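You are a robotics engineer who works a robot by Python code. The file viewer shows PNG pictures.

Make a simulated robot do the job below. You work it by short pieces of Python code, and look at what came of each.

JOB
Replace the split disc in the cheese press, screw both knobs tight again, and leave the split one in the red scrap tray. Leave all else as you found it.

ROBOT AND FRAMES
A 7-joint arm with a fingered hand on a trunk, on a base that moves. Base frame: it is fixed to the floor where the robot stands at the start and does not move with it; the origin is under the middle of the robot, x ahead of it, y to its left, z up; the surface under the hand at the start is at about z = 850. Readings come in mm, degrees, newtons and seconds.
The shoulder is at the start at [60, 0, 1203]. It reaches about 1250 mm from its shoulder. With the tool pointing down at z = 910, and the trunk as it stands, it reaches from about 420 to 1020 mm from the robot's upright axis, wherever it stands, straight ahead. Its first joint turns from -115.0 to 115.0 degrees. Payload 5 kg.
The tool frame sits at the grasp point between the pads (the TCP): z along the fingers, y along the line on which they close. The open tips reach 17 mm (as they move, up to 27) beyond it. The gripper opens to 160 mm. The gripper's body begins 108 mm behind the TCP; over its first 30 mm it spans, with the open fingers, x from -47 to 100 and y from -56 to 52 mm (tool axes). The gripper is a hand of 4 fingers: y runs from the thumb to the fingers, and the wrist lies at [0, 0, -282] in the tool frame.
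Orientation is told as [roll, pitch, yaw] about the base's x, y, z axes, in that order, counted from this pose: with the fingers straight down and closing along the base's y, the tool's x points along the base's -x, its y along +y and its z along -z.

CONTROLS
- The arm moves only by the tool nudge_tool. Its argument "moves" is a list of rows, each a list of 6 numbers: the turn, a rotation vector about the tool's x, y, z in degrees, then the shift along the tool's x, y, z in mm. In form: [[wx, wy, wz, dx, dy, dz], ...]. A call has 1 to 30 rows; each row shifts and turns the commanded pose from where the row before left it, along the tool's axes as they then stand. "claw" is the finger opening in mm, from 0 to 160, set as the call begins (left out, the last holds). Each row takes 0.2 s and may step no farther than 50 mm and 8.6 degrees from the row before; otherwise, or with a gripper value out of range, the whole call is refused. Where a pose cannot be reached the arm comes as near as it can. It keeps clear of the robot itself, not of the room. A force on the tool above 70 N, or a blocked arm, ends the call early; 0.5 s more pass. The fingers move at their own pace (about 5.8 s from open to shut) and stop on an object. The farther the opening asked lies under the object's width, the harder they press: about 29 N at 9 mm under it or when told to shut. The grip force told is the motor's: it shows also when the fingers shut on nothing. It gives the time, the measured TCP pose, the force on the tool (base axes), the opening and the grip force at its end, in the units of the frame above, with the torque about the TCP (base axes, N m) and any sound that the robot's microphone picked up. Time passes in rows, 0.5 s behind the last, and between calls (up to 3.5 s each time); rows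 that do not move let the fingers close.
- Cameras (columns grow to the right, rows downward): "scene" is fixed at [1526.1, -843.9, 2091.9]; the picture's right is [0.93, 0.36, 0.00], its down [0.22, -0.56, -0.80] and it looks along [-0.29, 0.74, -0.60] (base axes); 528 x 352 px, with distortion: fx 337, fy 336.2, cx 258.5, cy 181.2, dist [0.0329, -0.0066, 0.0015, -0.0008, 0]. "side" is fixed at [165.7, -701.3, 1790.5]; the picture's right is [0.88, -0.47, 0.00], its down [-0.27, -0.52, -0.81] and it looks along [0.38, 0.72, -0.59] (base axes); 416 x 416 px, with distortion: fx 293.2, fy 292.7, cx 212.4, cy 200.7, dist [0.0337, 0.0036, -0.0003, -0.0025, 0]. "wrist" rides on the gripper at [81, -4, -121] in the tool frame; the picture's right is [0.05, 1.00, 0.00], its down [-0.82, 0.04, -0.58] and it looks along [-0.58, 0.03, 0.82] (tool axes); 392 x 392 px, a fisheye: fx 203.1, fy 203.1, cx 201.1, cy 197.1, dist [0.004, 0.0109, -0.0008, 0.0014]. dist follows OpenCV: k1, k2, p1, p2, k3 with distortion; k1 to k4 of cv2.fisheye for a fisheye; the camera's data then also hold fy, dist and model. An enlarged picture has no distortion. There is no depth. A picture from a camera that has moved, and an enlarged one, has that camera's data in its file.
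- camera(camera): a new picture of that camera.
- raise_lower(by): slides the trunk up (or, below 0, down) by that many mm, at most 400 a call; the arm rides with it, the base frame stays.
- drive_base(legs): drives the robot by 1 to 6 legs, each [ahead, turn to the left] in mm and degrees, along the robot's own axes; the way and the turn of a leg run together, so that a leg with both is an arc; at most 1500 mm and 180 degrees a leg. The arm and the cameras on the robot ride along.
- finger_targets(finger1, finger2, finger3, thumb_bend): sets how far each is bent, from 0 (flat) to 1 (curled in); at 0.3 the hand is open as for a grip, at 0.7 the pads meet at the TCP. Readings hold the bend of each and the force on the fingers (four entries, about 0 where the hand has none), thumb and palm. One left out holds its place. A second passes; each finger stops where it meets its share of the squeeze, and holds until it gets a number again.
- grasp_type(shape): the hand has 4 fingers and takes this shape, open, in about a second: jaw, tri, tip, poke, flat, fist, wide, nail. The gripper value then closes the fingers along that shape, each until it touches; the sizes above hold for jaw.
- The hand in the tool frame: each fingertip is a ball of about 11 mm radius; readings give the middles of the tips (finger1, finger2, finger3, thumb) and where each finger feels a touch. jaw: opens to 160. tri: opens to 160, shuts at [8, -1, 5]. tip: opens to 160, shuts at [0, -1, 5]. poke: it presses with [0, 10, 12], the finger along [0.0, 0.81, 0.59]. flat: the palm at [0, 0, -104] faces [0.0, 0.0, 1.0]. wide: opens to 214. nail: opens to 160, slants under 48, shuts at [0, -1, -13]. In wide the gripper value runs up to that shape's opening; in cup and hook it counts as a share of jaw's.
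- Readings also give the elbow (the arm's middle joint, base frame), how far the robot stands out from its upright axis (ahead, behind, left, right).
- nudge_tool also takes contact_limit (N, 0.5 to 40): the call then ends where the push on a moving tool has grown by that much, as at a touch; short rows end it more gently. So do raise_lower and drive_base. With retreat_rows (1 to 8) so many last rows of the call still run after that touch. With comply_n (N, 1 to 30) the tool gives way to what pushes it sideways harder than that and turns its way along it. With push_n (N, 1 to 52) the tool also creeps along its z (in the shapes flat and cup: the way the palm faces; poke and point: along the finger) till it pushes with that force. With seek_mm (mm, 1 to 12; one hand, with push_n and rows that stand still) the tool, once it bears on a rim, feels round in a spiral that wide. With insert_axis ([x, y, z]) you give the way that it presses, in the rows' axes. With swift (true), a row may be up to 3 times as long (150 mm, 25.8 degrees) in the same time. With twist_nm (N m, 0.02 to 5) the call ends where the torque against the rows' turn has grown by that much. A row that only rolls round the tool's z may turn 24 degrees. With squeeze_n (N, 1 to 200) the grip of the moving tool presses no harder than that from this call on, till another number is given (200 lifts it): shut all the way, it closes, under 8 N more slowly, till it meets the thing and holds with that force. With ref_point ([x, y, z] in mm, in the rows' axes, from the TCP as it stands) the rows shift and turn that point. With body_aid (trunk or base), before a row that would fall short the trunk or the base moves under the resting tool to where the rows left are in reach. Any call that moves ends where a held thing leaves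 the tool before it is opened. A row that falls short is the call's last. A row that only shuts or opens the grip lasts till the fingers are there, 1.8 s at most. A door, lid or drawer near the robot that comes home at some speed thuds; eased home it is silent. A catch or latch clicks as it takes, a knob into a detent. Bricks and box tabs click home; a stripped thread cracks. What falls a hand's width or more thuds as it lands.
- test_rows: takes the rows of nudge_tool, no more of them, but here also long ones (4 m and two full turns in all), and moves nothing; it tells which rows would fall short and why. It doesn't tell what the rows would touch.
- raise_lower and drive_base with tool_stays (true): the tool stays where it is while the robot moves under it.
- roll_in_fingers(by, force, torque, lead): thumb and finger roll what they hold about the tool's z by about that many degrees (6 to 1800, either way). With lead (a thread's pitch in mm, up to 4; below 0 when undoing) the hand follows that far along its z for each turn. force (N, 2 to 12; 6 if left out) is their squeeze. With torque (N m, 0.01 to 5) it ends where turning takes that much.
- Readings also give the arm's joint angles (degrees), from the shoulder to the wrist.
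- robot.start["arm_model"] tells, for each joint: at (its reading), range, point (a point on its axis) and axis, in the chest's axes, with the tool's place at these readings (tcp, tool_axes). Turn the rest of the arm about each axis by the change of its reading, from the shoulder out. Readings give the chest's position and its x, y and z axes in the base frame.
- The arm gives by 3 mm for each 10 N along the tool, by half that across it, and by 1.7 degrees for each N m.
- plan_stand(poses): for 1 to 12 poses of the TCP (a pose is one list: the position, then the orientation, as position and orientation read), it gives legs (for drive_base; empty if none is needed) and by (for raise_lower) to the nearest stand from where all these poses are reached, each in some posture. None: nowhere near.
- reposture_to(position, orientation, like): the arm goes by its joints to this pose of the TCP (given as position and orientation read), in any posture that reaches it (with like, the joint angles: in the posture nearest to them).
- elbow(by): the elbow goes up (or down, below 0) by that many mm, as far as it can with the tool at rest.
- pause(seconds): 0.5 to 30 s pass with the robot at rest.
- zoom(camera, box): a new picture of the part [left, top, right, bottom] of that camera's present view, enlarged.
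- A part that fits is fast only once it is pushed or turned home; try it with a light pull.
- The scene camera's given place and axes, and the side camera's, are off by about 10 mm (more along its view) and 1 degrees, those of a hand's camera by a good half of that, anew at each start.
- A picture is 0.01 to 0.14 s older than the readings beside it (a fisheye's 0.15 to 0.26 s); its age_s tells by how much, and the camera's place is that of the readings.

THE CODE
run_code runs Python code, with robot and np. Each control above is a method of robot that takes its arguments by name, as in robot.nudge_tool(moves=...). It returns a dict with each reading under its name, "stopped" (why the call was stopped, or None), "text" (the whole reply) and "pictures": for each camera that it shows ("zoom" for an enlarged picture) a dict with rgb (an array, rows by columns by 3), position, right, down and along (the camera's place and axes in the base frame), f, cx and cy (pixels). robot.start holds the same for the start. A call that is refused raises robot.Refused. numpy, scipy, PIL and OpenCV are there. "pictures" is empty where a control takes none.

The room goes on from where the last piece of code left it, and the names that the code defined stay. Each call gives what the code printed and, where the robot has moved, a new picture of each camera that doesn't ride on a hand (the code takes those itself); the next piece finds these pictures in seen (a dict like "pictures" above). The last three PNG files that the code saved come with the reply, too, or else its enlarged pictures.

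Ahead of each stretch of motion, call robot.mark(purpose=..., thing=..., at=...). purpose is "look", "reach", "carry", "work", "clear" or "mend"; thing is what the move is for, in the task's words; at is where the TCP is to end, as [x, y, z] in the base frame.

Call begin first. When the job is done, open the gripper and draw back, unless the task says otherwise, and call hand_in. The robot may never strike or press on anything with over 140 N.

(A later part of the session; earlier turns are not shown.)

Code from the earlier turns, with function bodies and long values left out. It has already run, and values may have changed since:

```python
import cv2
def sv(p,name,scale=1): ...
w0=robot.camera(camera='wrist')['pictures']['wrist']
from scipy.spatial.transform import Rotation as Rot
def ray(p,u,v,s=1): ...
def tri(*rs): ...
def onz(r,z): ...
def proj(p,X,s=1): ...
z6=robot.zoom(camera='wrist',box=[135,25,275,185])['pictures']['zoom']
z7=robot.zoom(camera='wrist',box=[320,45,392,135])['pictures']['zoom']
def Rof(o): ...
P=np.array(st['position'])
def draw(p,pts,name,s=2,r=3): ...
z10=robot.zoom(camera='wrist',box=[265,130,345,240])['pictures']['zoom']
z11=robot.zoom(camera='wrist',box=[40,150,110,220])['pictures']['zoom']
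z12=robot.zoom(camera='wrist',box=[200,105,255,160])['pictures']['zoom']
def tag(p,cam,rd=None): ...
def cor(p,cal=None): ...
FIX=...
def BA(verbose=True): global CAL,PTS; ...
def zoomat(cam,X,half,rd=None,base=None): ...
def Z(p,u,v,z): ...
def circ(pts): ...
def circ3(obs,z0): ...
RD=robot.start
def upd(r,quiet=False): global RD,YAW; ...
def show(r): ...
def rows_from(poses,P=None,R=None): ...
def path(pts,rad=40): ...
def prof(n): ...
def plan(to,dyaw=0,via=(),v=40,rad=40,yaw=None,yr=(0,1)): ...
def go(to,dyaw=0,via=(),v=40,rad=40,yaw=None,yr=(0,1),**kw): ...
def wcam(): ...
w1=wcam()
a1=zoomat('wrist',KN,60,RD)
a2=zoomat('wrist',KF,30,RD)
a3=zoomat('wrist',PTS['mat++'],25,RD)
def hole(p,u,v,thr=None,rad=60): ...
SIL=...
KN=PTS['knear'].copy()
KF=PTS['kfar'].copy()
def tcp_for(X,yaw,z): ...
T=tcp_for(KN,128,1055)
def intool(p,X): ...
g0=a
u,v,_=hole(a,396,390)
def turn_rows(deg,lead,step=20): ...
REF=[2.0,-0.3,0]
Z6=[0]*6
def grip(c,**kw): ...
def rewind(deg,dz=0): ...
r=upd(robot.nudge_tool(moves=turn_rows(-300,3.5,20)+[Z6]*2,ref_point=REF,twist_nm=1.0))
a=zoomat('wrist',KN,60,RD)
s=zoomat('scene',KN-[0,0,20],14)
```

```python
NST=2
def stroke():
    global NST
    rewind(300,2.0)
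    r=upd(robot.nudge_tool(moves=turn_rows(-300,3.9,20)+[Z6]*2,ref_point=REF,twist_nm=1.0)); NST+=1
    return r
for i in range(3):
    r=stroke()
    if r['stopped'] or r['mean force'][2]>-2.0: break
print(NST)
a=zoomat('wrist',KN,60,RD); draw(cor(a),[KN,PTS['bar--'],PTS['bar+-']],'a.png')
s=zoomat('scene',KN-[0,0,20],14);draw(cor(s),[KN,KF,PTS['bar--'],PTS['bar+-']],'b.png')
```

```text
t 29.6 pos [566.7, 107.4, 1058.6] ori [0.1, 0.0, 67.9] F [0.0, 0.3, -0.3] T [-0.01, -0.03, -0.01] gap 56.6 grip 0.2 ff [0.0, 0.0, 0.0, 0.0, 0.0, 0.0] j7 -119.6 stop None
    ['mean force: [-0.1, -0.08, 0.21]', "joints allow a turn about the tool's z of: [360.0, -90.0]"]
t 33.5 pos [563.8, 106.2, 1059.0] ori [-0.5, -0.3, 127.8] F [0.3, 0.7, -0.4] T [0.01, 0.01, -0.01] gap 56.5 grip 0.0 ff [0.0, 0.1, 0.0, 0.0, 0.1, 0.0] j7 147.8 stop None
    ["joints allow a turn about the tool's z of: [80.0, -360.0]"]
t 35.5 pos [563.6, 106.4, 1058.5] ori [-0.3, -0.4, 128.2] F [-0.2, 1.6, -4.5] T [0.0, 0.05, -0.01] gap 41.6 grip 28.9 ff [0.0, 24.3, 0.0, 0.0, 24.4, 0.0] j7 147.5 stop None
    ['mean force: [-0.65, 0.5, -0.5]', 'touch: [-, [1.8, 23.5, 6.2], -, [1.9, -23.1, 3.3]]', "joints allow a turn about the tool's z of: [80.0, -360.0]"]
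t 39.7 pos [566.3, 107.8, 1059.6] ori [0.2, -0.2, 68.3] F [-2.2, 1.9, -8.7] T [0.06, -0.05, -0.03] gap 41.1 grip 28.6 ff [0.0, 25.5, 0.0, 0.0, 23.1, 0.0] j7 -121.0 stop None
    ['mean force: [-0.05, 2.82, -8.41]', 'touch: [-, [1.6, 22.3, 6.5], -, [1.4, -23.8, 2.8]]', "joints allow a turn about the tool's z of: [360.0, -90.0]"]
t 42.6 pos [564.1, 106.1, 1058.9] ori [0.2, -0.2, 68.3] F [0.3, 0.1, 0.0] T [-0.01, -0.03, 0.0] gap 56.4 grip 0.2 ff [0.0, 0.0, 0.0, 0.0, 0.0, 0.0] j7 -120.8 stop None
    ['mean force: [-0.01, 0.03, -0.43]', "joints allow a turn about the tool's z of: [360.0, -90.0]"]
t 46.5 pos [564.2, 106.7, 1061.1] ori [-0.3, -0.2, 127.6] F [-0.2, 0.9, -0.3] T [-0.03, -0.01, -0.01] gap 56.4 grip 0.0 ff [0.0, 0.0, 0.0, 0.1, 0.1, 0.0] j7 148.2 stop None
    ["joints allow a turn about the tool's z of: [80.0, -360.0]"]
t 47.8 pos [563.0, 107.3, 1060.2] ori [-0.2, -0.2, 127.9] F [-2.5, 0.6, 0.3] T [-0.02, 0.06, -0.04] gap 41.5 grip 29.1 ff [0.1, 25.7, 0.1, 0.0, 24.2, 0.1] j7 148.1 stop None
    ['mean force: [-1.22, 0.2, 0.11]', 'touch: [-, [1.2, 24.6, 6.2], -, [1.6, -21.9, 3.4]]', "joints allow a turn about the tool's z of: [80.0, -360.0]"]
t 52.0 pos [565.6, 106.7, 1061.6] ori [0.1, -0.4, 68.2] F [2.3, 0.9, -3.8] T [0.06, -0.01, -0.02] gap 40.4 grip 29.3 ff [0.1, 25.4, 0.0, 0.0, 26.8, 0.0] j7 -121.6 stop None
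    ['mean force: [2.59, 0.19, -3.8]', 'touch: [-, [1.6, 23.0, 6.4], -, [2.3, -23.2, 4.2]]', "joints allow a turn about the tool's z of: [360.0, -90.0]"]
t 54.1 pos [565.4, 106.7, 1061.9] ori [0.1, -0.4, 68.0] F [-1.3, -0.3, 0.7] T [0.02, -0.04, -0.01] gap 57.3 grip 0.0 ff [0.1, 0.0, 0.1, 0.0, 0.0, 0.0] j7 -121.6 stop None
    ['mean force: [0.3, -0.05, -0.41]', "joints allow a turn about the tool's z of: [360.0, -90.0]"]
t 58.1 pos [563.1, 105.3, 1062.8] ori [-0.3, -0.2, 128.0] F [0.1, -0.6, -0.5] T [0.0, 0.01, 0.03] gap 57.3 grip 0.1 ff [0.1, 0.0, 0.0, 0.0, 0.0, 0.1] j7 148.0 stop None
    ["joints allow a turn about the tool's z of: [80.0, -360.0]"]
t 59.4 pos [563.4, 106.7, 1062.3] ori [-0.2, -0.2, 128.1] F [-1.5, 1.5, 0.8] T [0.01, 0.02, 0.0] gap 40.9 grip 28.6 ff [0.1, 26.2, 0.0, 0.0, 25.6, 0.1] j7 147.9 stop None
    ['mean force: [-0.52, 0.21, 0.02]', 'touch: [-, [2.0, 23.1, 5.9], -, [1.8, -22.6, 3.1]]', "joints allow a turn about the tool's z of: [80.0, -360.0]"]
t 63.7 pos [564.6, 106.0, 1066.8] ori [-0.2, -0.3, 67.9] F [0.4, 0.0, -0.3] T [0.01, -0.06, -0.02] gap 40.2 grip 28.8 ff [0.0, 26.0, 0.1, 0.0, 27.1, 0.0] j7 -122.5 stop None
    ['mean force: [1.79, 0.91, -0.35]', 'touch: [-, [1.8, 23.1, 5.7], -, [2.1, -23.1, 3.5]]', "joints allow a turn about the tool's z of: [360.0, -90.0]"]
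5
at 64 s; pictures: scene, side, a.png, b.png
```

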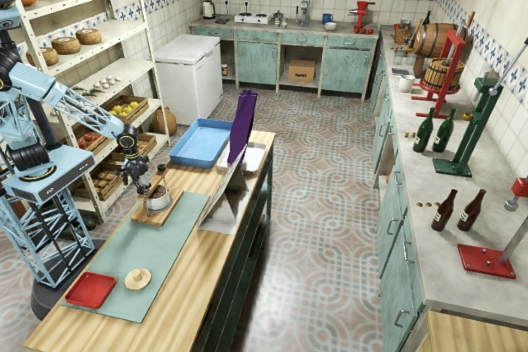

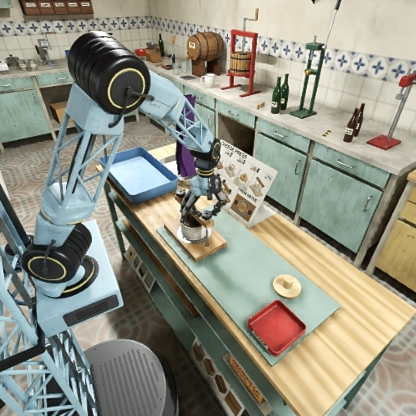

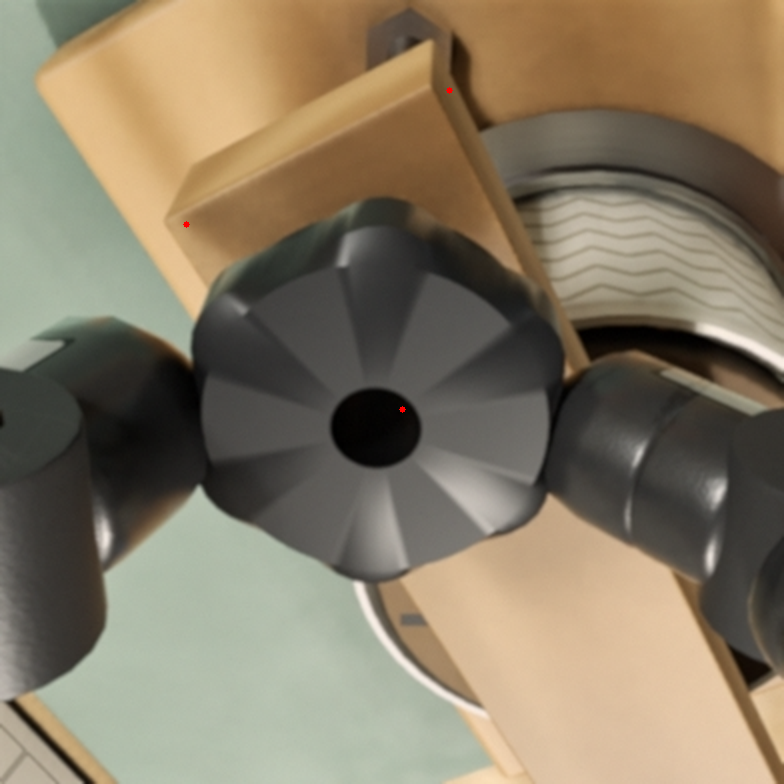

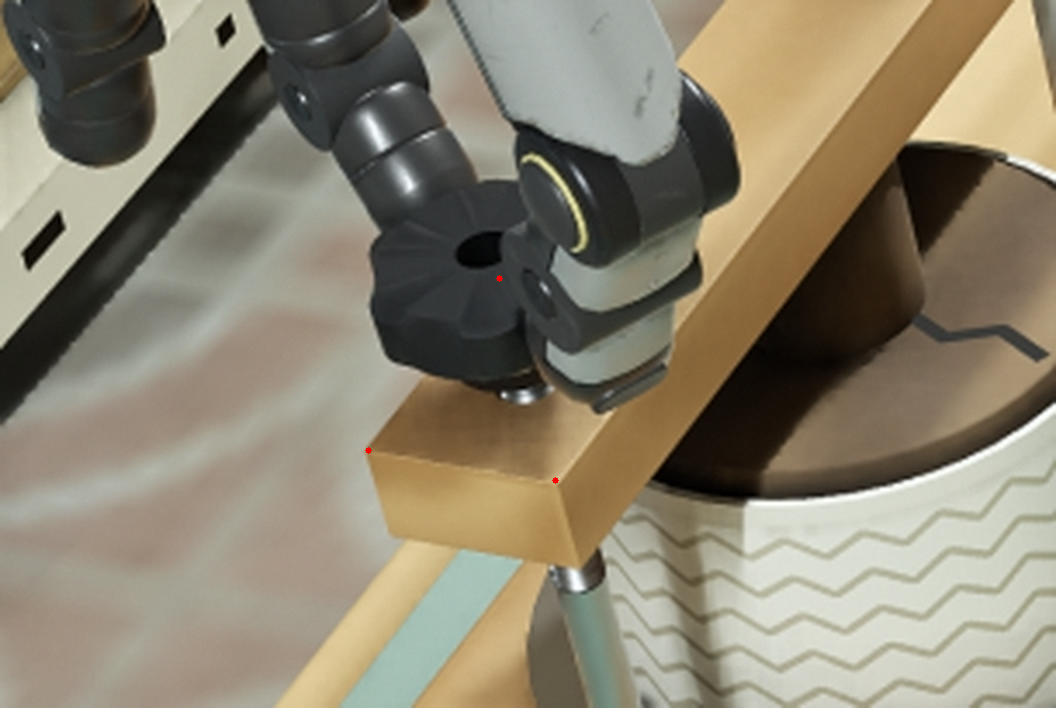

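```python
PK1=np.array([610,-125,885.]); PK2=np.array([560,-60,885.])
OFF1=dict(RD)
robot.mark(purpose='carry',thing='near knob',at=PK1.tolist())
r=upd(robot.nudge_tool(moves=[[0,0,0,0,0,-4]]*4,contact_limit=10))
if not r['stopped']:
    go(PK1+[0,0,10],-120,yaw=-52,via=[[565,106,1110],[PK1[0]-10,PK1[1]+40,1090],PK1+[0,0,80]],rad=60)
    a=zoomat('wrist',np.array(RD['position']),60,RD); sv(a,'a.png',2)
    s=zoomat('scene',np.array(RD['position'])-[0,0,10],16);sv(s,'b.png',2)
rn1=zoomat('side',KN-[0,0,20],14);draw(cor(rn1),[KN,KF,PTS['bar--'],PTS['bar+-']],'c.png')
```

```text
t 64.9 pos [563.7, 106.4, 1083.4] ori [-0.1, -0.2, 67.8] F [0.2, -0.2, -1.1] T [-0.02, 0.03, -0.01] gap 40.1 grip 29.4 ff [0.0, 26.4, 0.0, 0.1, 26.3, 0.0] j7 -123.9 stop None
    ['touch: [-, [2.0, 22.8, 6.1], -, [1.6, -22.8, 3.1]]', "joints allow a turn about the tool's z of: [360.0, -90.0]"]
t 68.9 pos [614.3, -125.9, 894.7] ori [-0.3, 0.2, -51.5] F [-0.5, -0.3, -1.1] T [0.02, -0.01, 0.0] gap 40.1 grip 29.2 ff [0.0, 26.2, 0.0, 0.0, 26.1, 0.0] j7 -38.0 stop None
    ['touch: [-, [1.1, 23.1, 6.0], -, [2.3, -23.2, 3.0]]', "joints allow a turn about the tool's z of: [280.0, -180.0]"]
at 69 s; pictures: scene, side, a.png, b.png, c.png
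```

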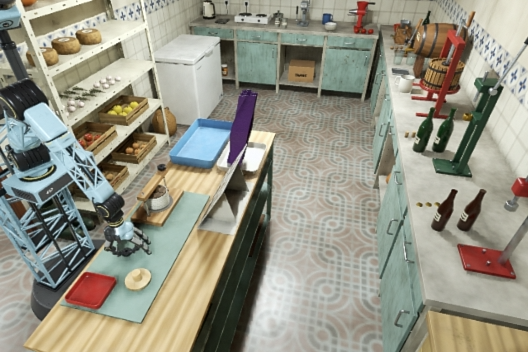

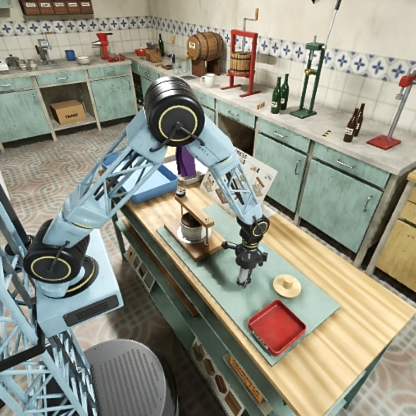

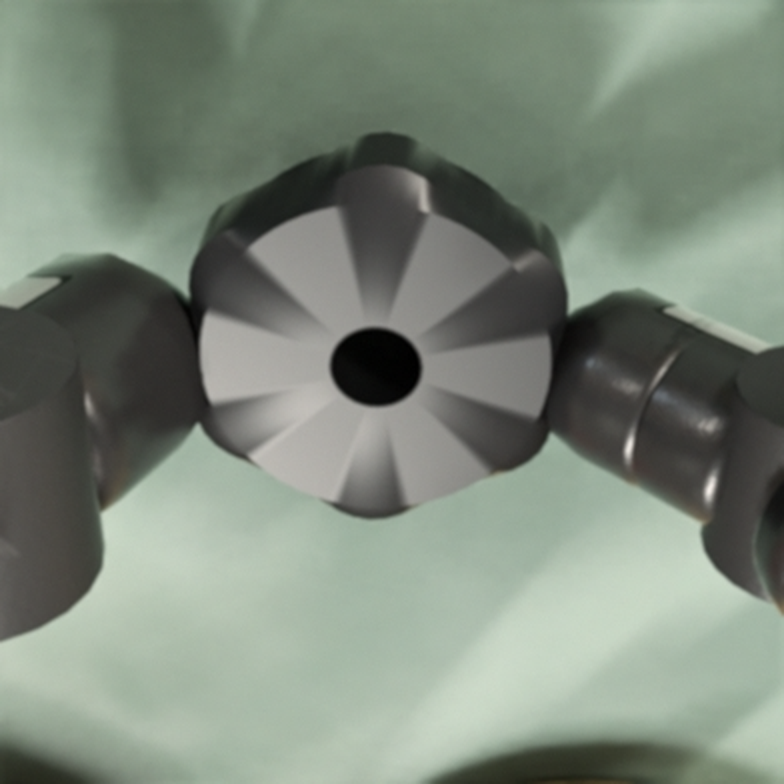

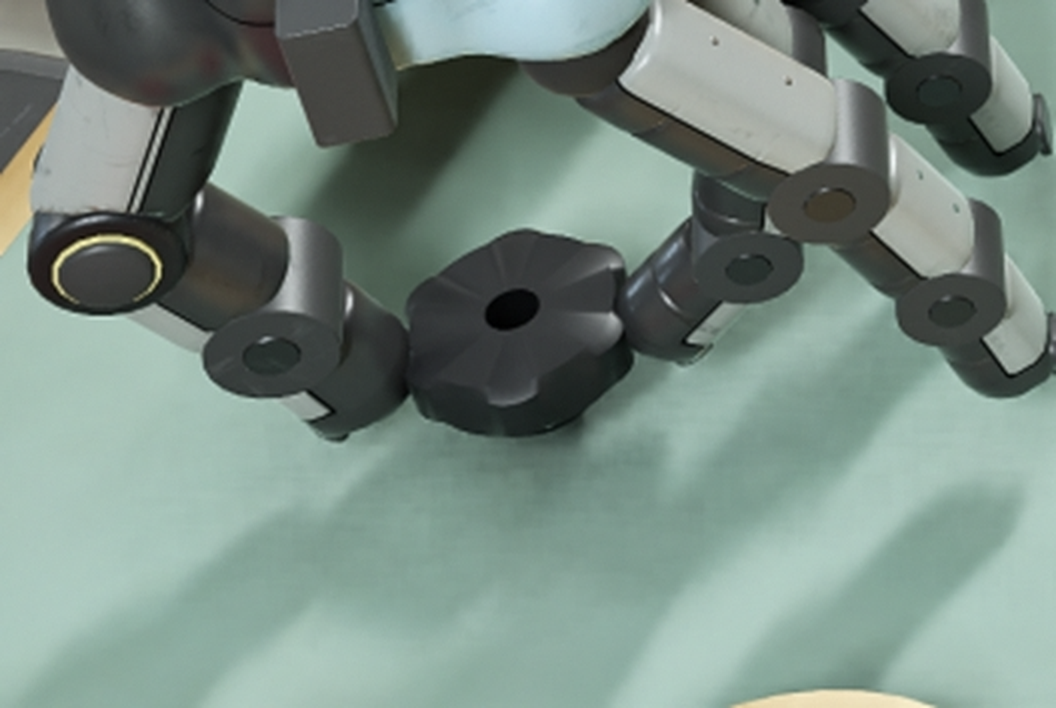

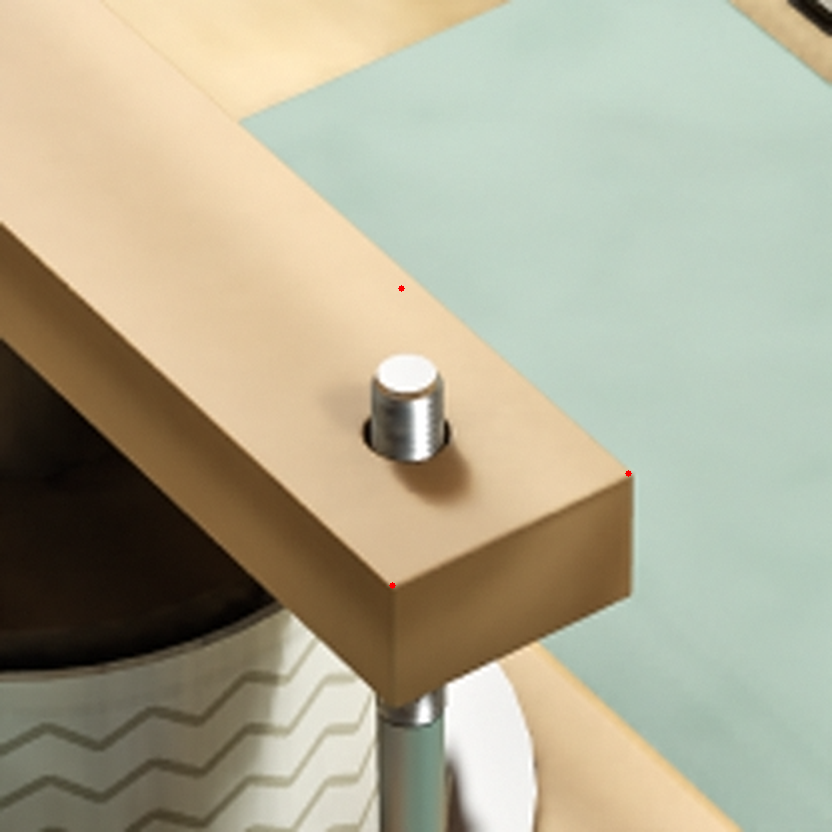

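```python
r=upd(robot.nudge_tool(moves=[[0,0,0,0,0,3]]*2+[[0,0,0,0,0,1.5]]*7,contact_limit=2.5))
SET1=dict(RD)
if r['stopped']:
    robot.mark(purpose='clear',thing='near knob',at=RD['position'])
    grip(58)
    p1=zoomat('wrist',np.array(RD['position']),60,RD); sv(p1,'a.png',2)
    T=np.array([KF[0],KF[1],1055])-Rof([0,0,128])@np.array([1.5,-0.3,0])
    robot.mark(purpose='reach',thing='far knob',at=T.tolist())
    P0=np.array(RD['position'])
    go(T+[0,0,40],-180,yaw=128,via=[P0+[0,0,70],[590,-40,1110],T+[0,0,85]],rad=70,v=45,yr=(0.08,0.95))
    w2=zoomat('wrist',KF,60,RD); draw(cor(w2),[KF],'b.png')
    print(Z(w2,*hole(w2,*proj(cor(w2),KF,2))[:2],1057.2))
```

```text
t 70.3 pos [613.7, -124.7, 887.2] ori [-0.3, 0.2, -51.5] F [-0.5, -1.2, 0.7] T [-0.01, 0.0, 0.0] gap 40.1 grip 29.1 ff [0.1, 26.3, 0.0, 0.0, 26.3, 0.1] j7 -37.8 stop stopped in row 4: the force on the tool changed by as much as was asked; the commanded pose now lies on the row's line, as far along as the tool got
    ['touch: [-, [2.1, 22.9, 6.2], -, [1.7, -22.8, 3.1]]', "joints allow a turn about the tool's z of: [280.0, -180.0]"]
t 72.0 pos [613.6, -124.7, 886.9] ori [-0.3, 0.2, -51.5] F [-0.2, 0.8, 0.0] T [0.0, 0.02, -0.01] gap 59.7 grip 0.1 ff [0.0, 0.0, 0.0, 0.0, 0.0, 0.0] j7 -37.7 stop None
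    ['mean force: [0.08, 0.03, 0.46]', "joints allow a turn about the tool's z of: [280.0, -180.0]"]
t 77.8 pos [534.5, 307.3, 1094.3] ori [-0.1, 0.1, 127.4] F [-0.3, 0.3, 0.2] T [-0.01, 0.04, 0.02] gap 59.7 grip 0.0 ff [0.0, 0.0, 0.1, 0.0, 0.0, 0.1] j7 173.3 stop None
    ["joints allow a turn about the tool's z of: [0.0, -360.0]"]
[ 538.1  300.6 1057.2]
at 78 s; pictures: scene, side, a.png, b.png
```

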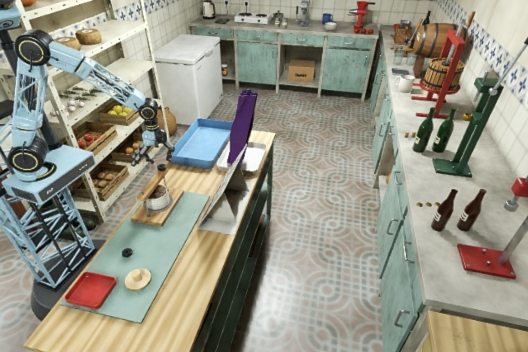

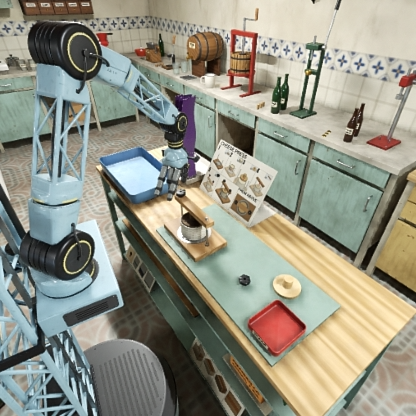

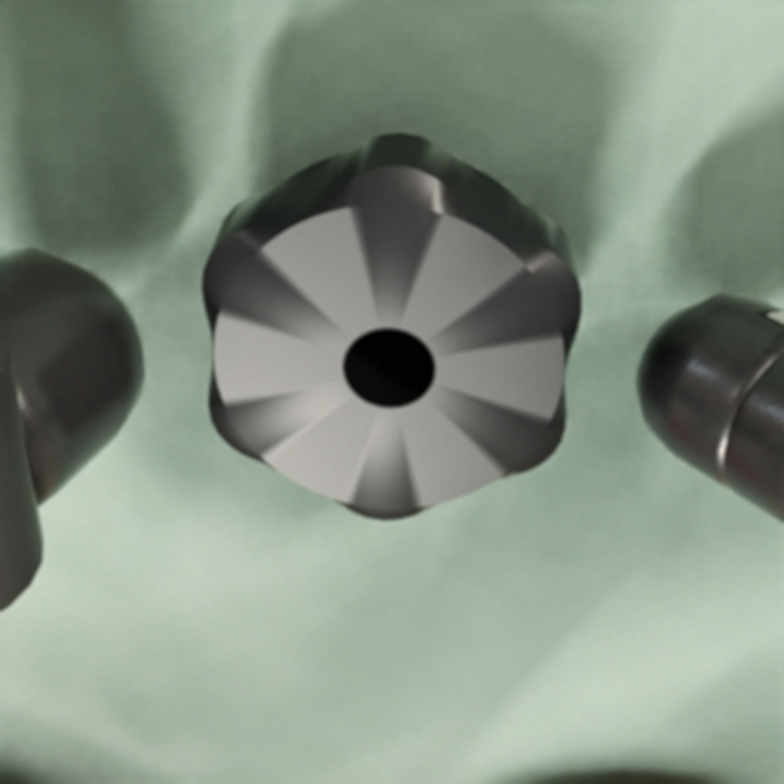

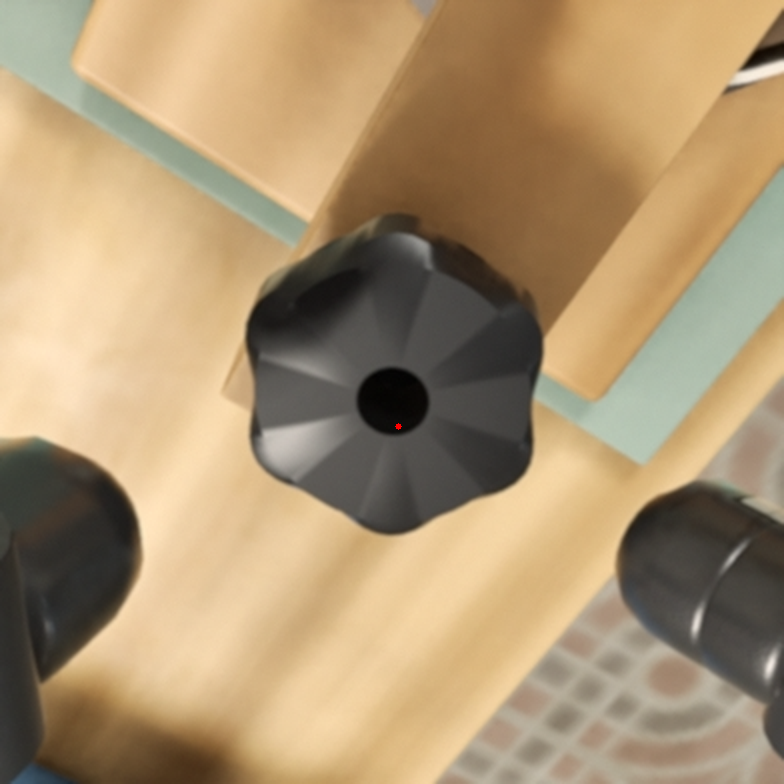

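```python
def rel(d,dyaw=0,n=None,v=14,level=False,**kw):
    """shift by d (base axes) from the commanded pose, optional yaw change"""
    d=np.array(d,float); o=RD['orientation']; n=n or 1
    while np.diff(np.r_[0,prof(n)]).max()*np.linalg.norm(d)>v or np.diff(np.r_[0,prof(n)]).max()*abs(dyaw)>8: n+=1
    P=np.array(RD['position'],float); k=1 if level else 0
    poses=[(P+d*np.array([min(1,a*1.6),min(1,a*1.6),a]),Rof([o[0]*(1-k*a),o[1]*(1-k*a),o[2]+dyaw*a])) for a in prof(n)]
    return upd(robot.nudge_tool(moves=rows_from(poses),**kw))
X=Z(w2,*hole(w2,392,400)[:2],1057.2); print(intool(w2,X))
d=X-(w2['P']+w2['R']@np.array([0.6,0,-2.3])); print(d)
rel(d,dyaw=0.6,claw=56)
grip(30)
a=zoomat('wrist',KF,60,RD); c=intool(a,Z(a,*hole(a,*proj(cor(a),a['P']+[0,0,2.3],2))[:2],1057.2)); print(c); sv(a,'a.png',2)
if np.hypot(c[0]-0.6,c[1])<2:
    REF=[float(c[0]-0.6)*0.5,-0.5,0]
    robot.mark(purpose='work',thing='far knob',at=RD['position'])
    rows=[[0,0,-d,0,0,-d/360*1.5] for d in (2,3,5,8,12,15)]+[[0,0,-20,0,0,-20/360*1.5]]*11+[[0,0,-d,0,0,-d/360*1.5] for d in (17,12,6)]
    print(np.sum(rows,0))
    r=upd(robot.nudge_tool(moves=rows+[Z6]*2,ref_point=REF,twist_nm=1.2))
    a=zoomat('wrist',KF,60,RD); sv(a,'b.png',2)
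    s=zoomat('scene',(KN+KF)/2-[0,0,50],36);draw(cor(s),[KN,KF,PTS['bar--'],PTS['bar+-']],'c.png')
```

```text
[ 7.4  1.2 37.1]
[  3.3  -6.2 -39.4]
t 79.0 pos [536.5, 300.5, 1055.2] ori [-0.2, 0.1, 128.0] F [0.2, -0.6, 0.0] T [-0.01, 0.03, -0.03] gap 55.9 grip 0.1 ff [0.0, 0.0, 0.1, 0.0, 0.0, 0.1] j7 167.8 stop None
    ["joints allow a turn about the tool's z of: [50.0, -360.0]"]
t 80.3 pos [537.7, 299.0, 1054.6] ori [-0.2, 0.1, 128.0] F [2.4, -0.7, 0.3] T [-0.01, -0.02, -0.02] gap 41.3 grip 29.4 ff [0.0, 25.2, 0.1, 0.0, 26.5, 0.0] j7 167.9 stop None
    ['mean force: [1.24, -0.16, -0.2]', 'touch: [-, [-2.4, 22.3, 6.1], -, [-2.8, -24.1, 3.4]]', "joints allow a turn about the tool's z of: [50.0, -360.0]"]
[-1.6 -3.6 -2.6]
at 80 s; pictures: scene, side, a.png
```

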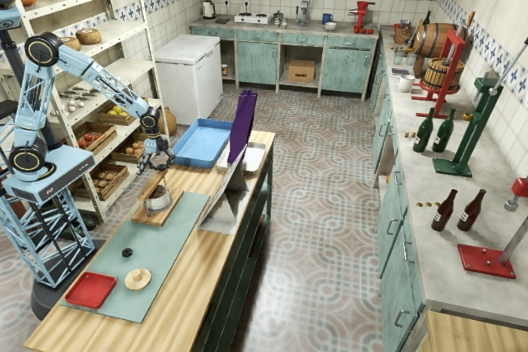

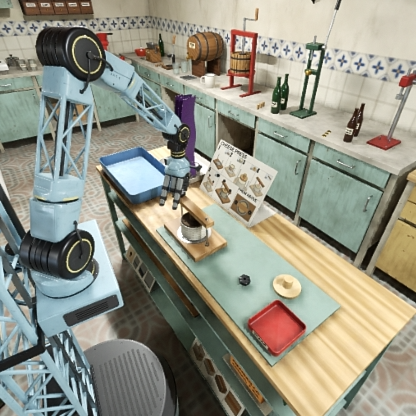

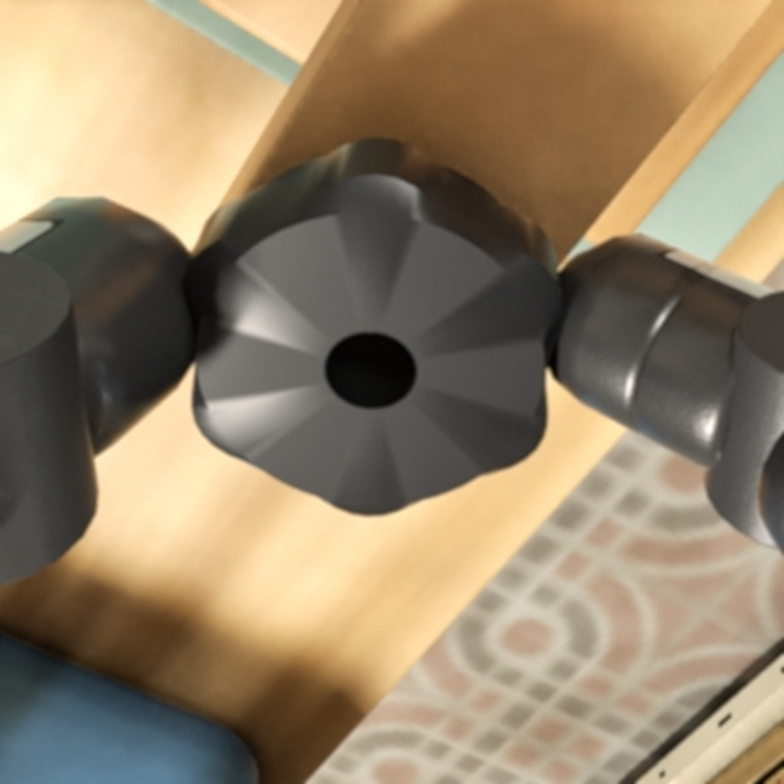

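```python
u,v,rr=hole(a,370,370); c=intool(a,Z(a,u,v,1057.2)); print(u,v,rr,c)
def findhole(p,X,win=45):
    u,v=proj(cor(p),X,1); g=cv2.GaussianBlur(p['rgb'].astype(np.float32).mean(2),(0,0),7)
    u=int(u);v=int(v); sub=g[max(0,v-win):v+win,max(0,u-win):u+win]; j,i=np.unravel_index(sub.argmin(),sub.shape)
    return hole(p,(i+max(0,u-win))*2,(j+max(0,v-win))*2)
print(findhole(a,a['P']))
```

```text
370.53352891869235 369.7958927074602 38.97402695217738 [-1.7 -3.6 -2.6]
(np.float64(370.5169635284139), np.float64(369.73664122137404), np.float64(38.7446696107059))
at 80 s; pictures: none, as the robot has not moved
```

```python
def camR(p): return np.c_[p['right'],p['down'],p['along']]
for n,p in [('w0',w0),('a1',a1),('g0',g0),('p1',p1),('w2',w2),('a',a)]:
    print(n,intool(p,p['position']),np.round(Rot.from_matrix(p['R'].T@camR(p)).as_rotvec(degrees=True),2).tolist())
print(RD['fingertips'])
r=robot.camera(camera='wrist'); print(r['text'])
```

```text
w0 [  81.5   -5.9 -121.9] [-28.07, -26.7, 84.19]
a1 [  79.8   -2.9 -121.4] [-28.02, -26.79, 84.04]
g0 [  82.    -2.8 -122.5] [-28.17, -26.61, 83.99]
p1 [  81.9   -4.7 -122. ] [-28.06, -26.79, 84.03]
w2 [  81.9   -2.3 -121.9] [-28.12, -26.87, 83.96]
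a [  82.4   -5.6 -122.4] [-28.06, -26.86, 84.06]
[[29.5, 107.7, -1.2], [0.1, 29.1, 6.0], [-29.9, 106.7, 0.6], [0.3, -32.9, 3.3]]
taken
at 80 s; pictures: none, as the robot has not moved
```

```python
CT=np.array([81.3,-4.0,-121.4]); CRt=Rot.from_matrix([p['R'].T@camR(p) for p in (w0,a1,g0,p1,w2,a)]).mean().as_matrix()
old={id(p):(p['P'].copy(),p['R'].copy()) for p in (z10,z11,a1)}
def tag(p,cam,rd=None):
    p['cam']=cam
    if cam=='wrist':
        p['R']=Rot.from_matrix(camR(p)@CRt.T).as_matrix(); p['P']=p['position']-p['R']@CT
    return p
g2=a
for p in (w0,z6,z7,z10,z11,z12,w1,a1,a2,a3,g0,p1,w2,g2): tag(p,'wrist')
SIL=[(p,u,v,p['P']+p['R']@(old[id(p)][1].T@(T_-old[id(p)][0])),k) for p,u,v,T_,k in SIL]
dP=w0['P']-P; print('start offset',dP)
FIX=[(p,u,v,T_+dP) for p,u,v,T_ in FIX]
REF=[-2.8,-1.2,0]
robot.mark(purpose='work',thing='far knob',at=RD['position'])
rows=[[0,0,-d,0,0,-d/360*1.5] for d in (2,3,5,8,12,15)]+[[0,0,-20,0,0,-20/360*1.5]]*11+[[0,0,-d,0,0,-d/360*1.5] for d in (17,12,6)]
r=upd(robot.nudge_tool(moves=rows+[Z6]*2,ref_point=REF,twist_nm=1.2))
g3=zoomat('wrist',KF,60,RD); sv(g3,'a.png',2); print(g3['P'],findhole(g3,KF))
g3r=zoomat('wrist',KN-[0,0,15],20,RD); sv(g3r,'b.png',2)
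s=zoomat('scene',(KN+KF)/2-[0,0,50],36);draw(cor(s),[KN,KF,PTS['bar--'],PTS['bar+-']],'c.png')
```

```text
start offset [-0.3 -1.9  0.5]
t 84.8 pos [535.3, 299.1, 1056.4] ori [0.2, -0.2, 68.8] F [3.1, 0.8, -0.9] T [0.03, 0.04, -0.06] gap 40.5 grip 28.8 ff [0.0, 24.9, 0.1, 0.0, 27.1, 0.0] j7 -94.6 stop None
    ['mean force: [2.87, 0.97, -0.53]', 'touch: [-, [-2.8, 21.1, 6.0], -, [-2.1, -23.0, 3.3]]', "joints allow a turn about the tool's z of: [350.0, -100.0]"]
[ 535.3  299.7 1056.5] (np.float64(374.9040404040404), np.float64(402.5036730945822), np.float64(37.23651251415192))
Traceback (most recent call last):
  File "code23", line 19, in <module>
    g3r=zoomat('wrist',KN-[0,0,15],20,RD); sv(g3r,'b.png',2)
  File "code7", line 7, in zoomat
    z=robot.zoom(camera=cam,box=[int(round(b)) for b in box])['pictures']['zoom']
      ~~~~~~~~~~^^^^^^^^^^^^^^^^^^^^^^^^^^^^^^^^^^^^^^^^^^^^^
Refused: -20 is not a number from 0 to 392
at 85 s; pictures: scene, side, a.png
```

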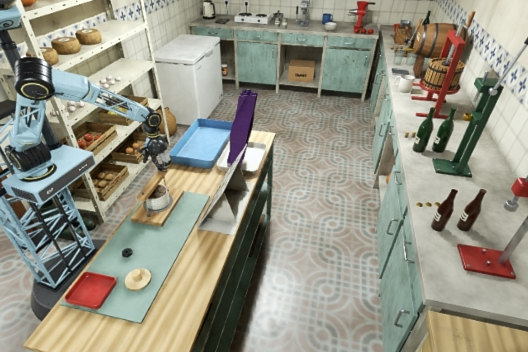

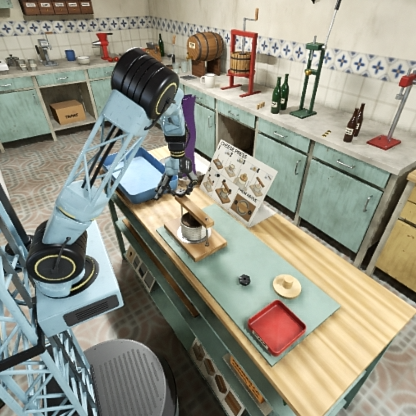

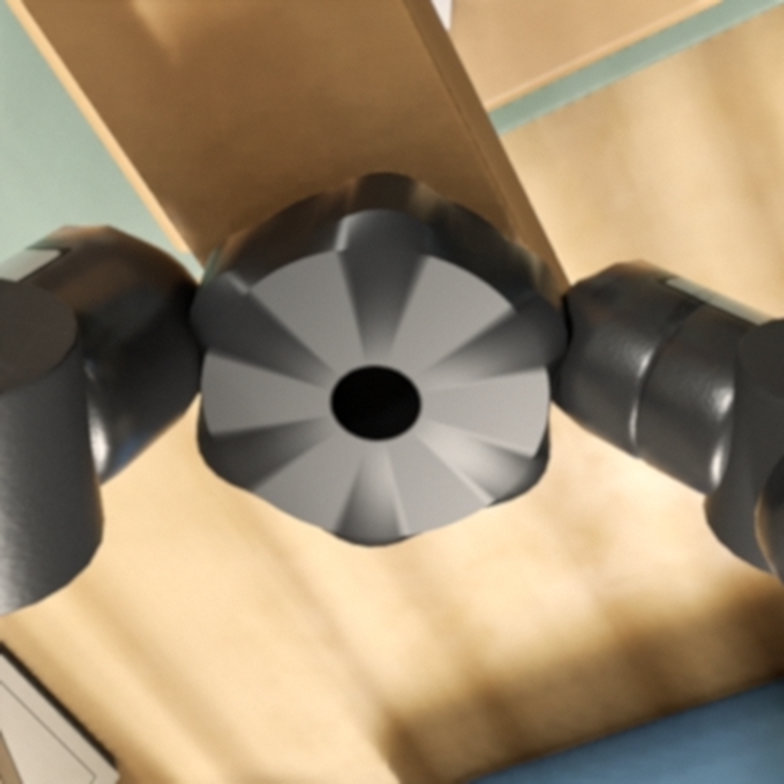

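```python
def rewind(deg,dz=0,sh=(0,0)):
    grip(56)
    rows=turn_rows(deg,0,23)
    for r_ in rows: r_[5]=dz*r_[2]/deg
    rows[0][3]+=sh[0]; rows[0][4]+=sh[1]
    upd(robot.nudge_tool(moves=rows,ref_point=REF))
    grip(30)
REF=[0,-0.8,0]; NST=1; GP=[]
for i in range(4):
    if i==0: rewind(240,0,(-3.1,-0.7))
    else: rewind(300,2.0)
    GP.append((zoomat('wrist',KF,60),NST))
    r=upd(robot.nudge_tool(moves=turn_rows(-300,3.9,20)+[Z6]*2,ref_point=REF,twist_nm=1.0)); NST+=1
    GP.append((zoomat('wrist',KF,60),NST))
    if r['stopped'] or r['mean force'][2]>-2.0 or np.hypot(*r['mean force'][:2])>8: break
print(NST); print([g['P'] for g,_ in GP])
sv(GP[-1][0],'a.png',2)
s=zoomat('scene',(KN+KF)/2-[0,0,50],36);draw(cor(s),[KN,KF,PTS['bar--'],PTS['bar+-']],'c.png')
s=zoomat('scene',KF-[0,0,20],14);draw(cor(s),[KN,KF],'b.png')
```

```text
t 86.3 pos [534.8, 298.8, 1057.3] ori [0.1, -0.2, 68.4] F [0.3, 0.0, 0.1] T [0.0, 0.02, 0.03] gap 56.6 grip 0.1 ff [0.0, 0.1, 0.0, 0.1, 0.0, 0.0] j7 -94.3 stop None
    ['mean force: [1.15, 0.24, -0.95]', "joints allow a turn about the tool's z of: [350.0, -100.0]"]
t 89.5 pos [536.8, 300.9, 1057.3] ori [-0.1, 0.0, -171.9] F [0.1, 0.6, 0.4] T [-0.03, 0.0, 0.02] gap 56.4 grip 0.1 ff [0.0, 0.0, 0.1, 0.1, 0.0, 0.1] j7 114.4 stop None
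    ["joints allow a turn about the tool's z of: [110.0, -340.0]"]
t 90.8 pos [537.1, 300.7, 1056.8] ori [0.1, 0.0, -171.6] F [-2.3, 3.0, -0.7] T [-0.08, 0.01, 0.05] gap 42.5 grip 29.1 ff [0.1, 24.9, 0.0, 0.0, 27.4, 0.0] j7 114.3 stop None
    ['mean force: [-0.38, 1.22, 0.0]', 'touch: [-, [1.2, 22.4, 5.7], -, [1.5, -24.4, 2.4]]', "joints allow a turn about the tool's z of: [110.0, -340.0]"]
t 95.0 pos [534.8, 302.2, 1059.9] ori [0.1, 0.1, 128.6] F [-3.1, 6.3, -5.2] T [-0.02, 0.07, -0.05] gap 41.5 grip 29.2 ff [0.1, 25.9, 0.0, 0.1, 27.5, 0.0] j7 -144.8 stop None
    ['mean force: [-2.21, 4.73, -5.73]', 'touch: [-, [0.6, 23.1, 4.6], -, [0.5, -24.3, 3.6]]', "joints allow a turn about the tool's z of: [360.0, -40.0]"]
t 97.3 pos [535.4, 303.2, 1059.0] ori [0.2, 0.2, 128.8] F [-0.5, -0.6, -1.0] T [0.0, -0.01, 0.01] gap 57.7 grip 0.1 ff [0.0, 0.1, 0.1, 0.1, 0.1, 0.0] j7 -144.9 stop None
    ['mean force: [-0.05, -0.18, 0.15]', "joints allow a turn about the tool's z of: [360.0, -40.0]"]
t 101.1 pos [537.2, 300.5, 1057.8] ori [-0.3, 0.0, -171.8] F [0.2, 0.4, 0.2] T [0.01, 0.03, 0.0] gap 57.5 grip 0.1 ff [0.1, 0.0, 0.0, 0.0, 0.1, 0.0] j7 113.5 stop None
    ["joints allow a turn about the tool's z of: [110.0, -340.0]"]
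t 102.4 pos [536.8, 301.6, 1059.2] ori [-0.2, -0.1, -171.4] F [-0.2, 2.9, 0.1] T [-0.01, -0.03, 0.02] gap 43.3 grip 28.4 ff [0.1, 24.1, 0.0, 0.1, 26.5, 0.1] j7 113.3 stop None
    ['mean force: [-0.39, 1.41, 0.27]', 'touch: [-, [-1.7, 22.8, 5.1], -, [-0.4, -23.7, 2.6]]', "joints allow a turn about the tool's z of: [110.0, -340.0]"]
t 106.6 pos [537.9, 302.4, 1060.7] ori [0.0, -0.1, 128.3] F [1.5, 1.2, -1.9] T [-0.08, 0.05, -0.03] gap 42.3 grip 28.5 ff [0.0, 24.1, 0.0, 0.0, 26.9, 0.0] j7 -145.3 stop None
    ['mean force: [1.62, 1.86, -3.37]', 'touch: [-, [-2.0, 23.2, 4.4], -, [1.8, -22.9, 3.6]]', "joints allow a turn about the tool's z of: [360.0, -40.0]"]
t 108.2 pos [536.2, 299.6, 1063.3] ori [-0.1, -0.1, 128.0] F [-0.3, 0.9, -0.1] T [-0.01, 0.0, 0.02] gap 57.4 grip 0.0 ff [0.0, 0.1, 0.0, 0.0, 0.0, 0.1] j7 -145.3 stop None
    ['mean force: [0.45, 0.51, -1.66]', "joints allow a turn about the tool's z of: [360.0, -40.0]"]
t 111.9 pos [537.8, 299.9, 1060.6] ori [-0.2, 0.1, -172.1] F [0.0, -0.1, -0.3] T [0.02, -0.01, 0.02] gap 57.4 grip 0.1 ff [0.1, 0.1, 0.1, 0.0, 0.0, 0.0] j7 113.5 stop None
    ["joints allow a turn about the tool's z of: [110.0, -340.0]"]
t 113.2 pos [537.3, 300.6, 1060.0] ori [-0.1, 0.1, -171.6] F [0.3, 2.4, 0.0] T [0.02, -0.03, -0.01] gap 41.3 grip 29.3 ff [0.1, 24.6, 0.0, 0.1, 26.9, 0.0] j7 113.2 stop None
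    ['mean force: [0.04, 1.07, -0.17]', 'touch: [-, [-1.5, 22.0, 6.1], -, [1.0, -23.5, 4.4]]', "joints allow a turn about the tool's z of: [110.0, -340.0]"]
t 117.3 pos [537.8, 300.8, 1063.8] ori [0.1, 0.0, 128.4] F [1.2, 3.8, -5.8] T [-0.01, 0.02, -0.05] gap 40.7 grip 28.8 ff [0.1, 24.7, 0.1, 0.0, 27.7, 0.0] j7 -145.6 stop None
    ['mean force: [0.05, 2.94, -6.05]', 'touch: [-, [-1.8, 22.4, 5.9], -, [1.1, -23.4, 3.9]]', "joints allow a turn about the tool's z of: [360.0, -40.0]"]
t 119.5 pos [536.5, 301.0, 1062.0] ori [0.1, 0.0, 128.4] F [-0.2, -0.1, 0.0] T [0.02, -0.01, 0.01] gap 56.8 grip 0.1 ff [0.0, 0.0, 0.1, 0.1, 0.1, 0.0] j7 -145.7 stop None
    ['mean force: [0.14, 0.71, -0.66]', "joints allow a turn about the tool's z of: [360.0, -40.0]"]
t 123.2 pos [537.4, 301.0, 1062.9] ori [-0.2, 0.0, -172.0] F [-0.7, 0.3, 1.0] T [0.0, -0.02, -0.01] gap 56.7 grip 0.0 ff [0.1, 0.0, 0.0, 0.1, 0.0, 0.0] j7 113.2 stop None
    ["joints allow a turn about the tool's z of: [110.0, -340.0]"]
t 124.5 pos [537.0, 300.6, 1062.6] ori [-0.1, 0.1, -171.6] F [0.0, 1.0, -0.2] T [-0.01, 0.0, 0.07] gap 41.2 grip 28.5 ff [0.0, 25.3, 0.0, 0.0, 26.7, 0.1] j7 112.9 stop None
    ['mean force: [-0.12, 0.57, 0.2]', 'touch: [-, [-0.5, 21.5, 6.6], -, [1.0, -24.1, 3.8]]', "joints allow a turn about the tool's z of: [110.0, -340.0]"]
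t 128.7 pos [536.0, 301.8, 1064.6] ori [-0.3, 0.0, 128.4] F [-0.3, 0.0, 0.8] T [0.0, 0.03, 0.0] gap 40.5 grip 28.9 ff [0.0, 27.1, 0.1, 0.1, 27.4, 0.0] j7 -146.0 stop None
    ['mean force: [-0.09, 0.17, -0.44]', 'touch: [-, [-0.4, 23.0, 5.9], -, [0.8, -22.5, 4.0]]', "joints allow a turn about the tool's z of: [360.0, -40.0]"]
5
[array([ 535.9,  300.2, 1059.1]), array([ 534. ,  302.2, 1059.6]), array([ 535.5,  300.7, 1058.3]), array([ 536.1,  300.2, 1060. ]), array([ 536.9,  300.5, 1060.9]), array([ 535.9,  299.9, 1061.7]), array([ 535.3,  300.6, 1062.5]), array([ 534.9,  300.4, 1065.1])]
at 129 s; pictures: scene, side, a.png, c.png, b.png
```

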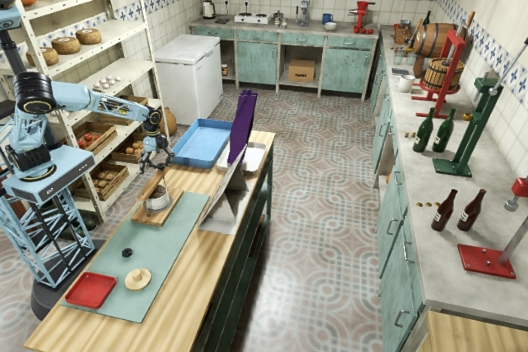

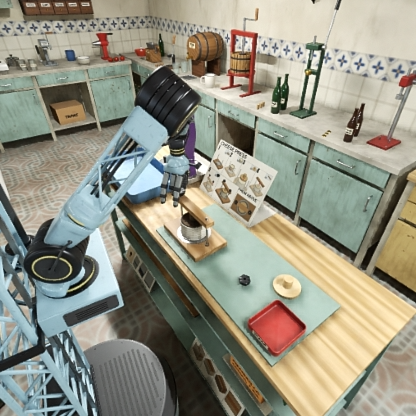

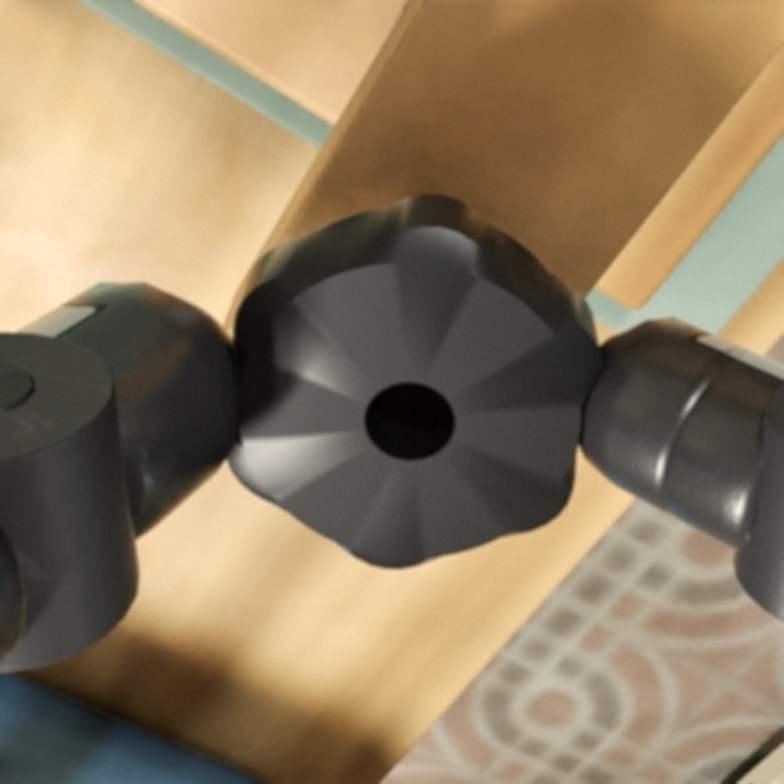

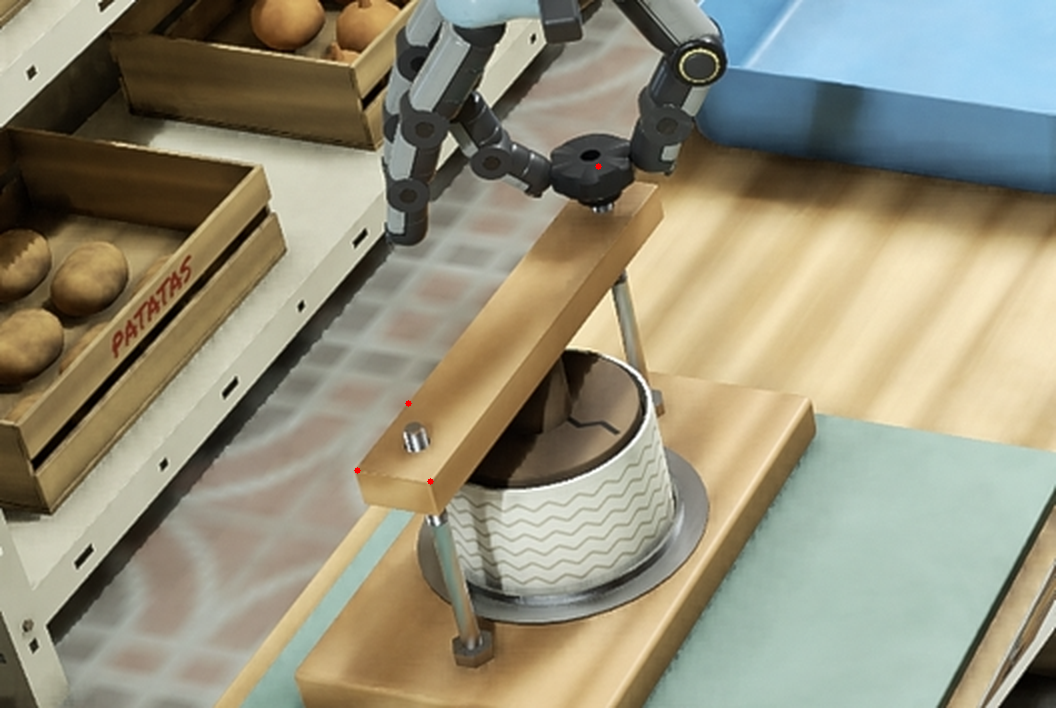

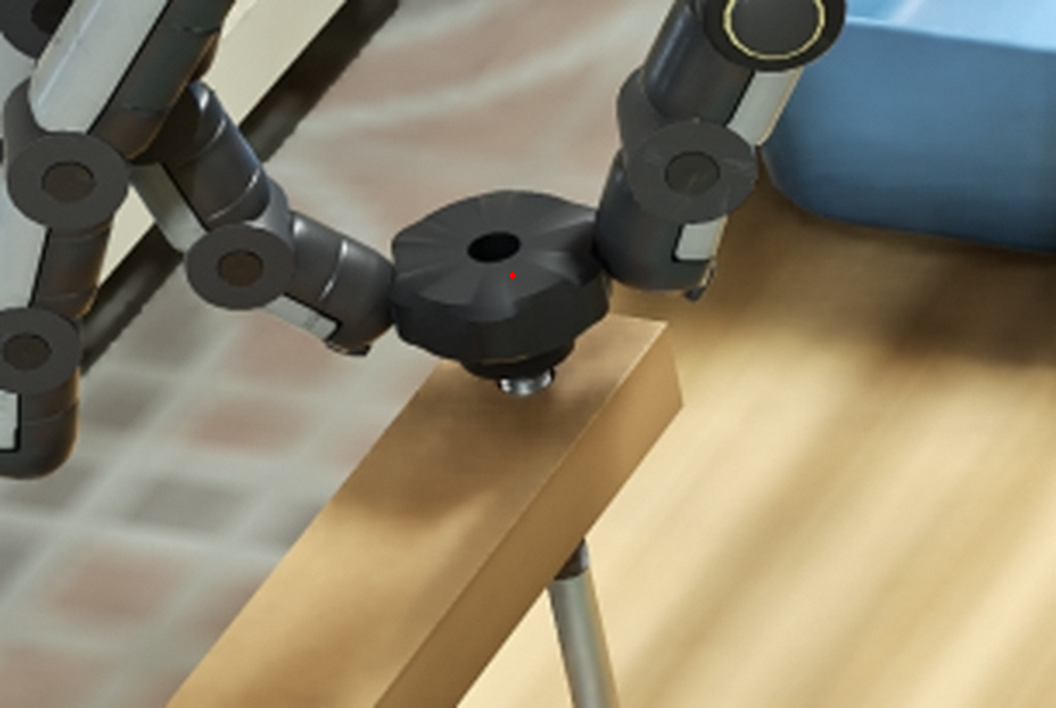

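```python
OFF2=dict(RD)
robot.mark(purpose='carry',thing='far knob',at=PK2.tolist())
r=upd(robot.nudge_tool(moves=[[0,0,0,0,0,-4]]*3,contact_limit=10))
if not r['stopped']:
    go(PK2+[0,0,10],-180,yaw=-52,via=[[536,301,1125],[PK2[0],PK2[1]+30,1115],PK2+[0,0,80]],rad=70,v=45,yr=(0.03,0.85))
    r=upd(robot.nudge_tool(moves=[[0,0,0,0,0,3]]*1+[[0,0,0,0,0,1.5]]*8,contact_limit=2.5))
    SET2=dict(RD)
    if r['stopped']:
        robot.mark(purpose='clear',thing='far knob',at=RD['position'])
        grip(58)
        p2=zoomat('wrist',np.array(RD['position']),60,RD); sv(p2,'a.png',2)
rf1=zoomat('side',KF-[0,0,20],14);sv(rf1,'b.png',2)
rf2=zoomat('scene',KF-[0,0,20],14);sv(rf2,'c.png',2)
```

```text
t 129.6 pos [536.7, 298.8, 1077.2] ori [-0.2, 0.1, 128.1] F [-0.8, -0.2, 0.6] T [0.0, 0.0, -0.05] gap 40.5 grip 29.2 ff [0.0, 27.2, 0.1, 0.0, 27.3, 0.0] j7 -146.7 stop None
    ['touch: [-, [-0.6, 22.4, 5.8], -, [0.6, -23.2, 3.6]]', "joints allow a turn about the tool's z of: [360.0, -40.0]"]
t 135.7 pos [560.3, -58.7, 895.6] ori [-0.3, 0.0, -51.7] F [0.3, 0.0, -0.5] T [0.02, 0.01, 0.0] gap 40.5 grip 29.0 ff [0.1, 27.1, 0.0, 0.0, 27.1, 0.0] j7 -19.4 stop None
    ['touch: [-, [-0.6, 22.9, 6.4], -, [0.9, -23.4, 3.6]]', "joints allow a turn about the tool's z of: [280.0, -190.0]"]
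t 137.4 pos [560.3, -57.7, 888.1] ori [-0.2, -0.1, -51.7] F [-0.4, 0.3, 1.5] T [0.03, -0.05, -0.02] gap 40.5 grip 28.9 ff [0.0, 27.3, 0.1, 0.1, 27.3, 0.0] j7 -18.9 stop stopped in row 6: the force on the tool changed by as much as was asked; the commanded pose now lies on the row's line, as far along as the tool got
    ['touch: [-, [-0.8, 22.7, 5.3], -, [0.7, -23.2, 2.8]]', "joints allow a turn about the tool's z of: [280.0, -190.0]"]
t 139.0 pos [560.3, -57.7, 887.8] ori [-0.2, 0.0, -51.7] F [-0.5, -0.1, -0.2] T [0.02, 0.0, 0.04] gap 59.6 grip 0.1 ff [0.1, 0.0, 0.0, 0.1, 0.0, 0.0] j7 -18.9 stop None
    ['mean force: [0.07, 0.22, 0.87]', "joints allow a turn about the tool's z of: [280.0, -190.0]"]
at 139 s; pictures: scene, side, a.png, b.png, c.png
```

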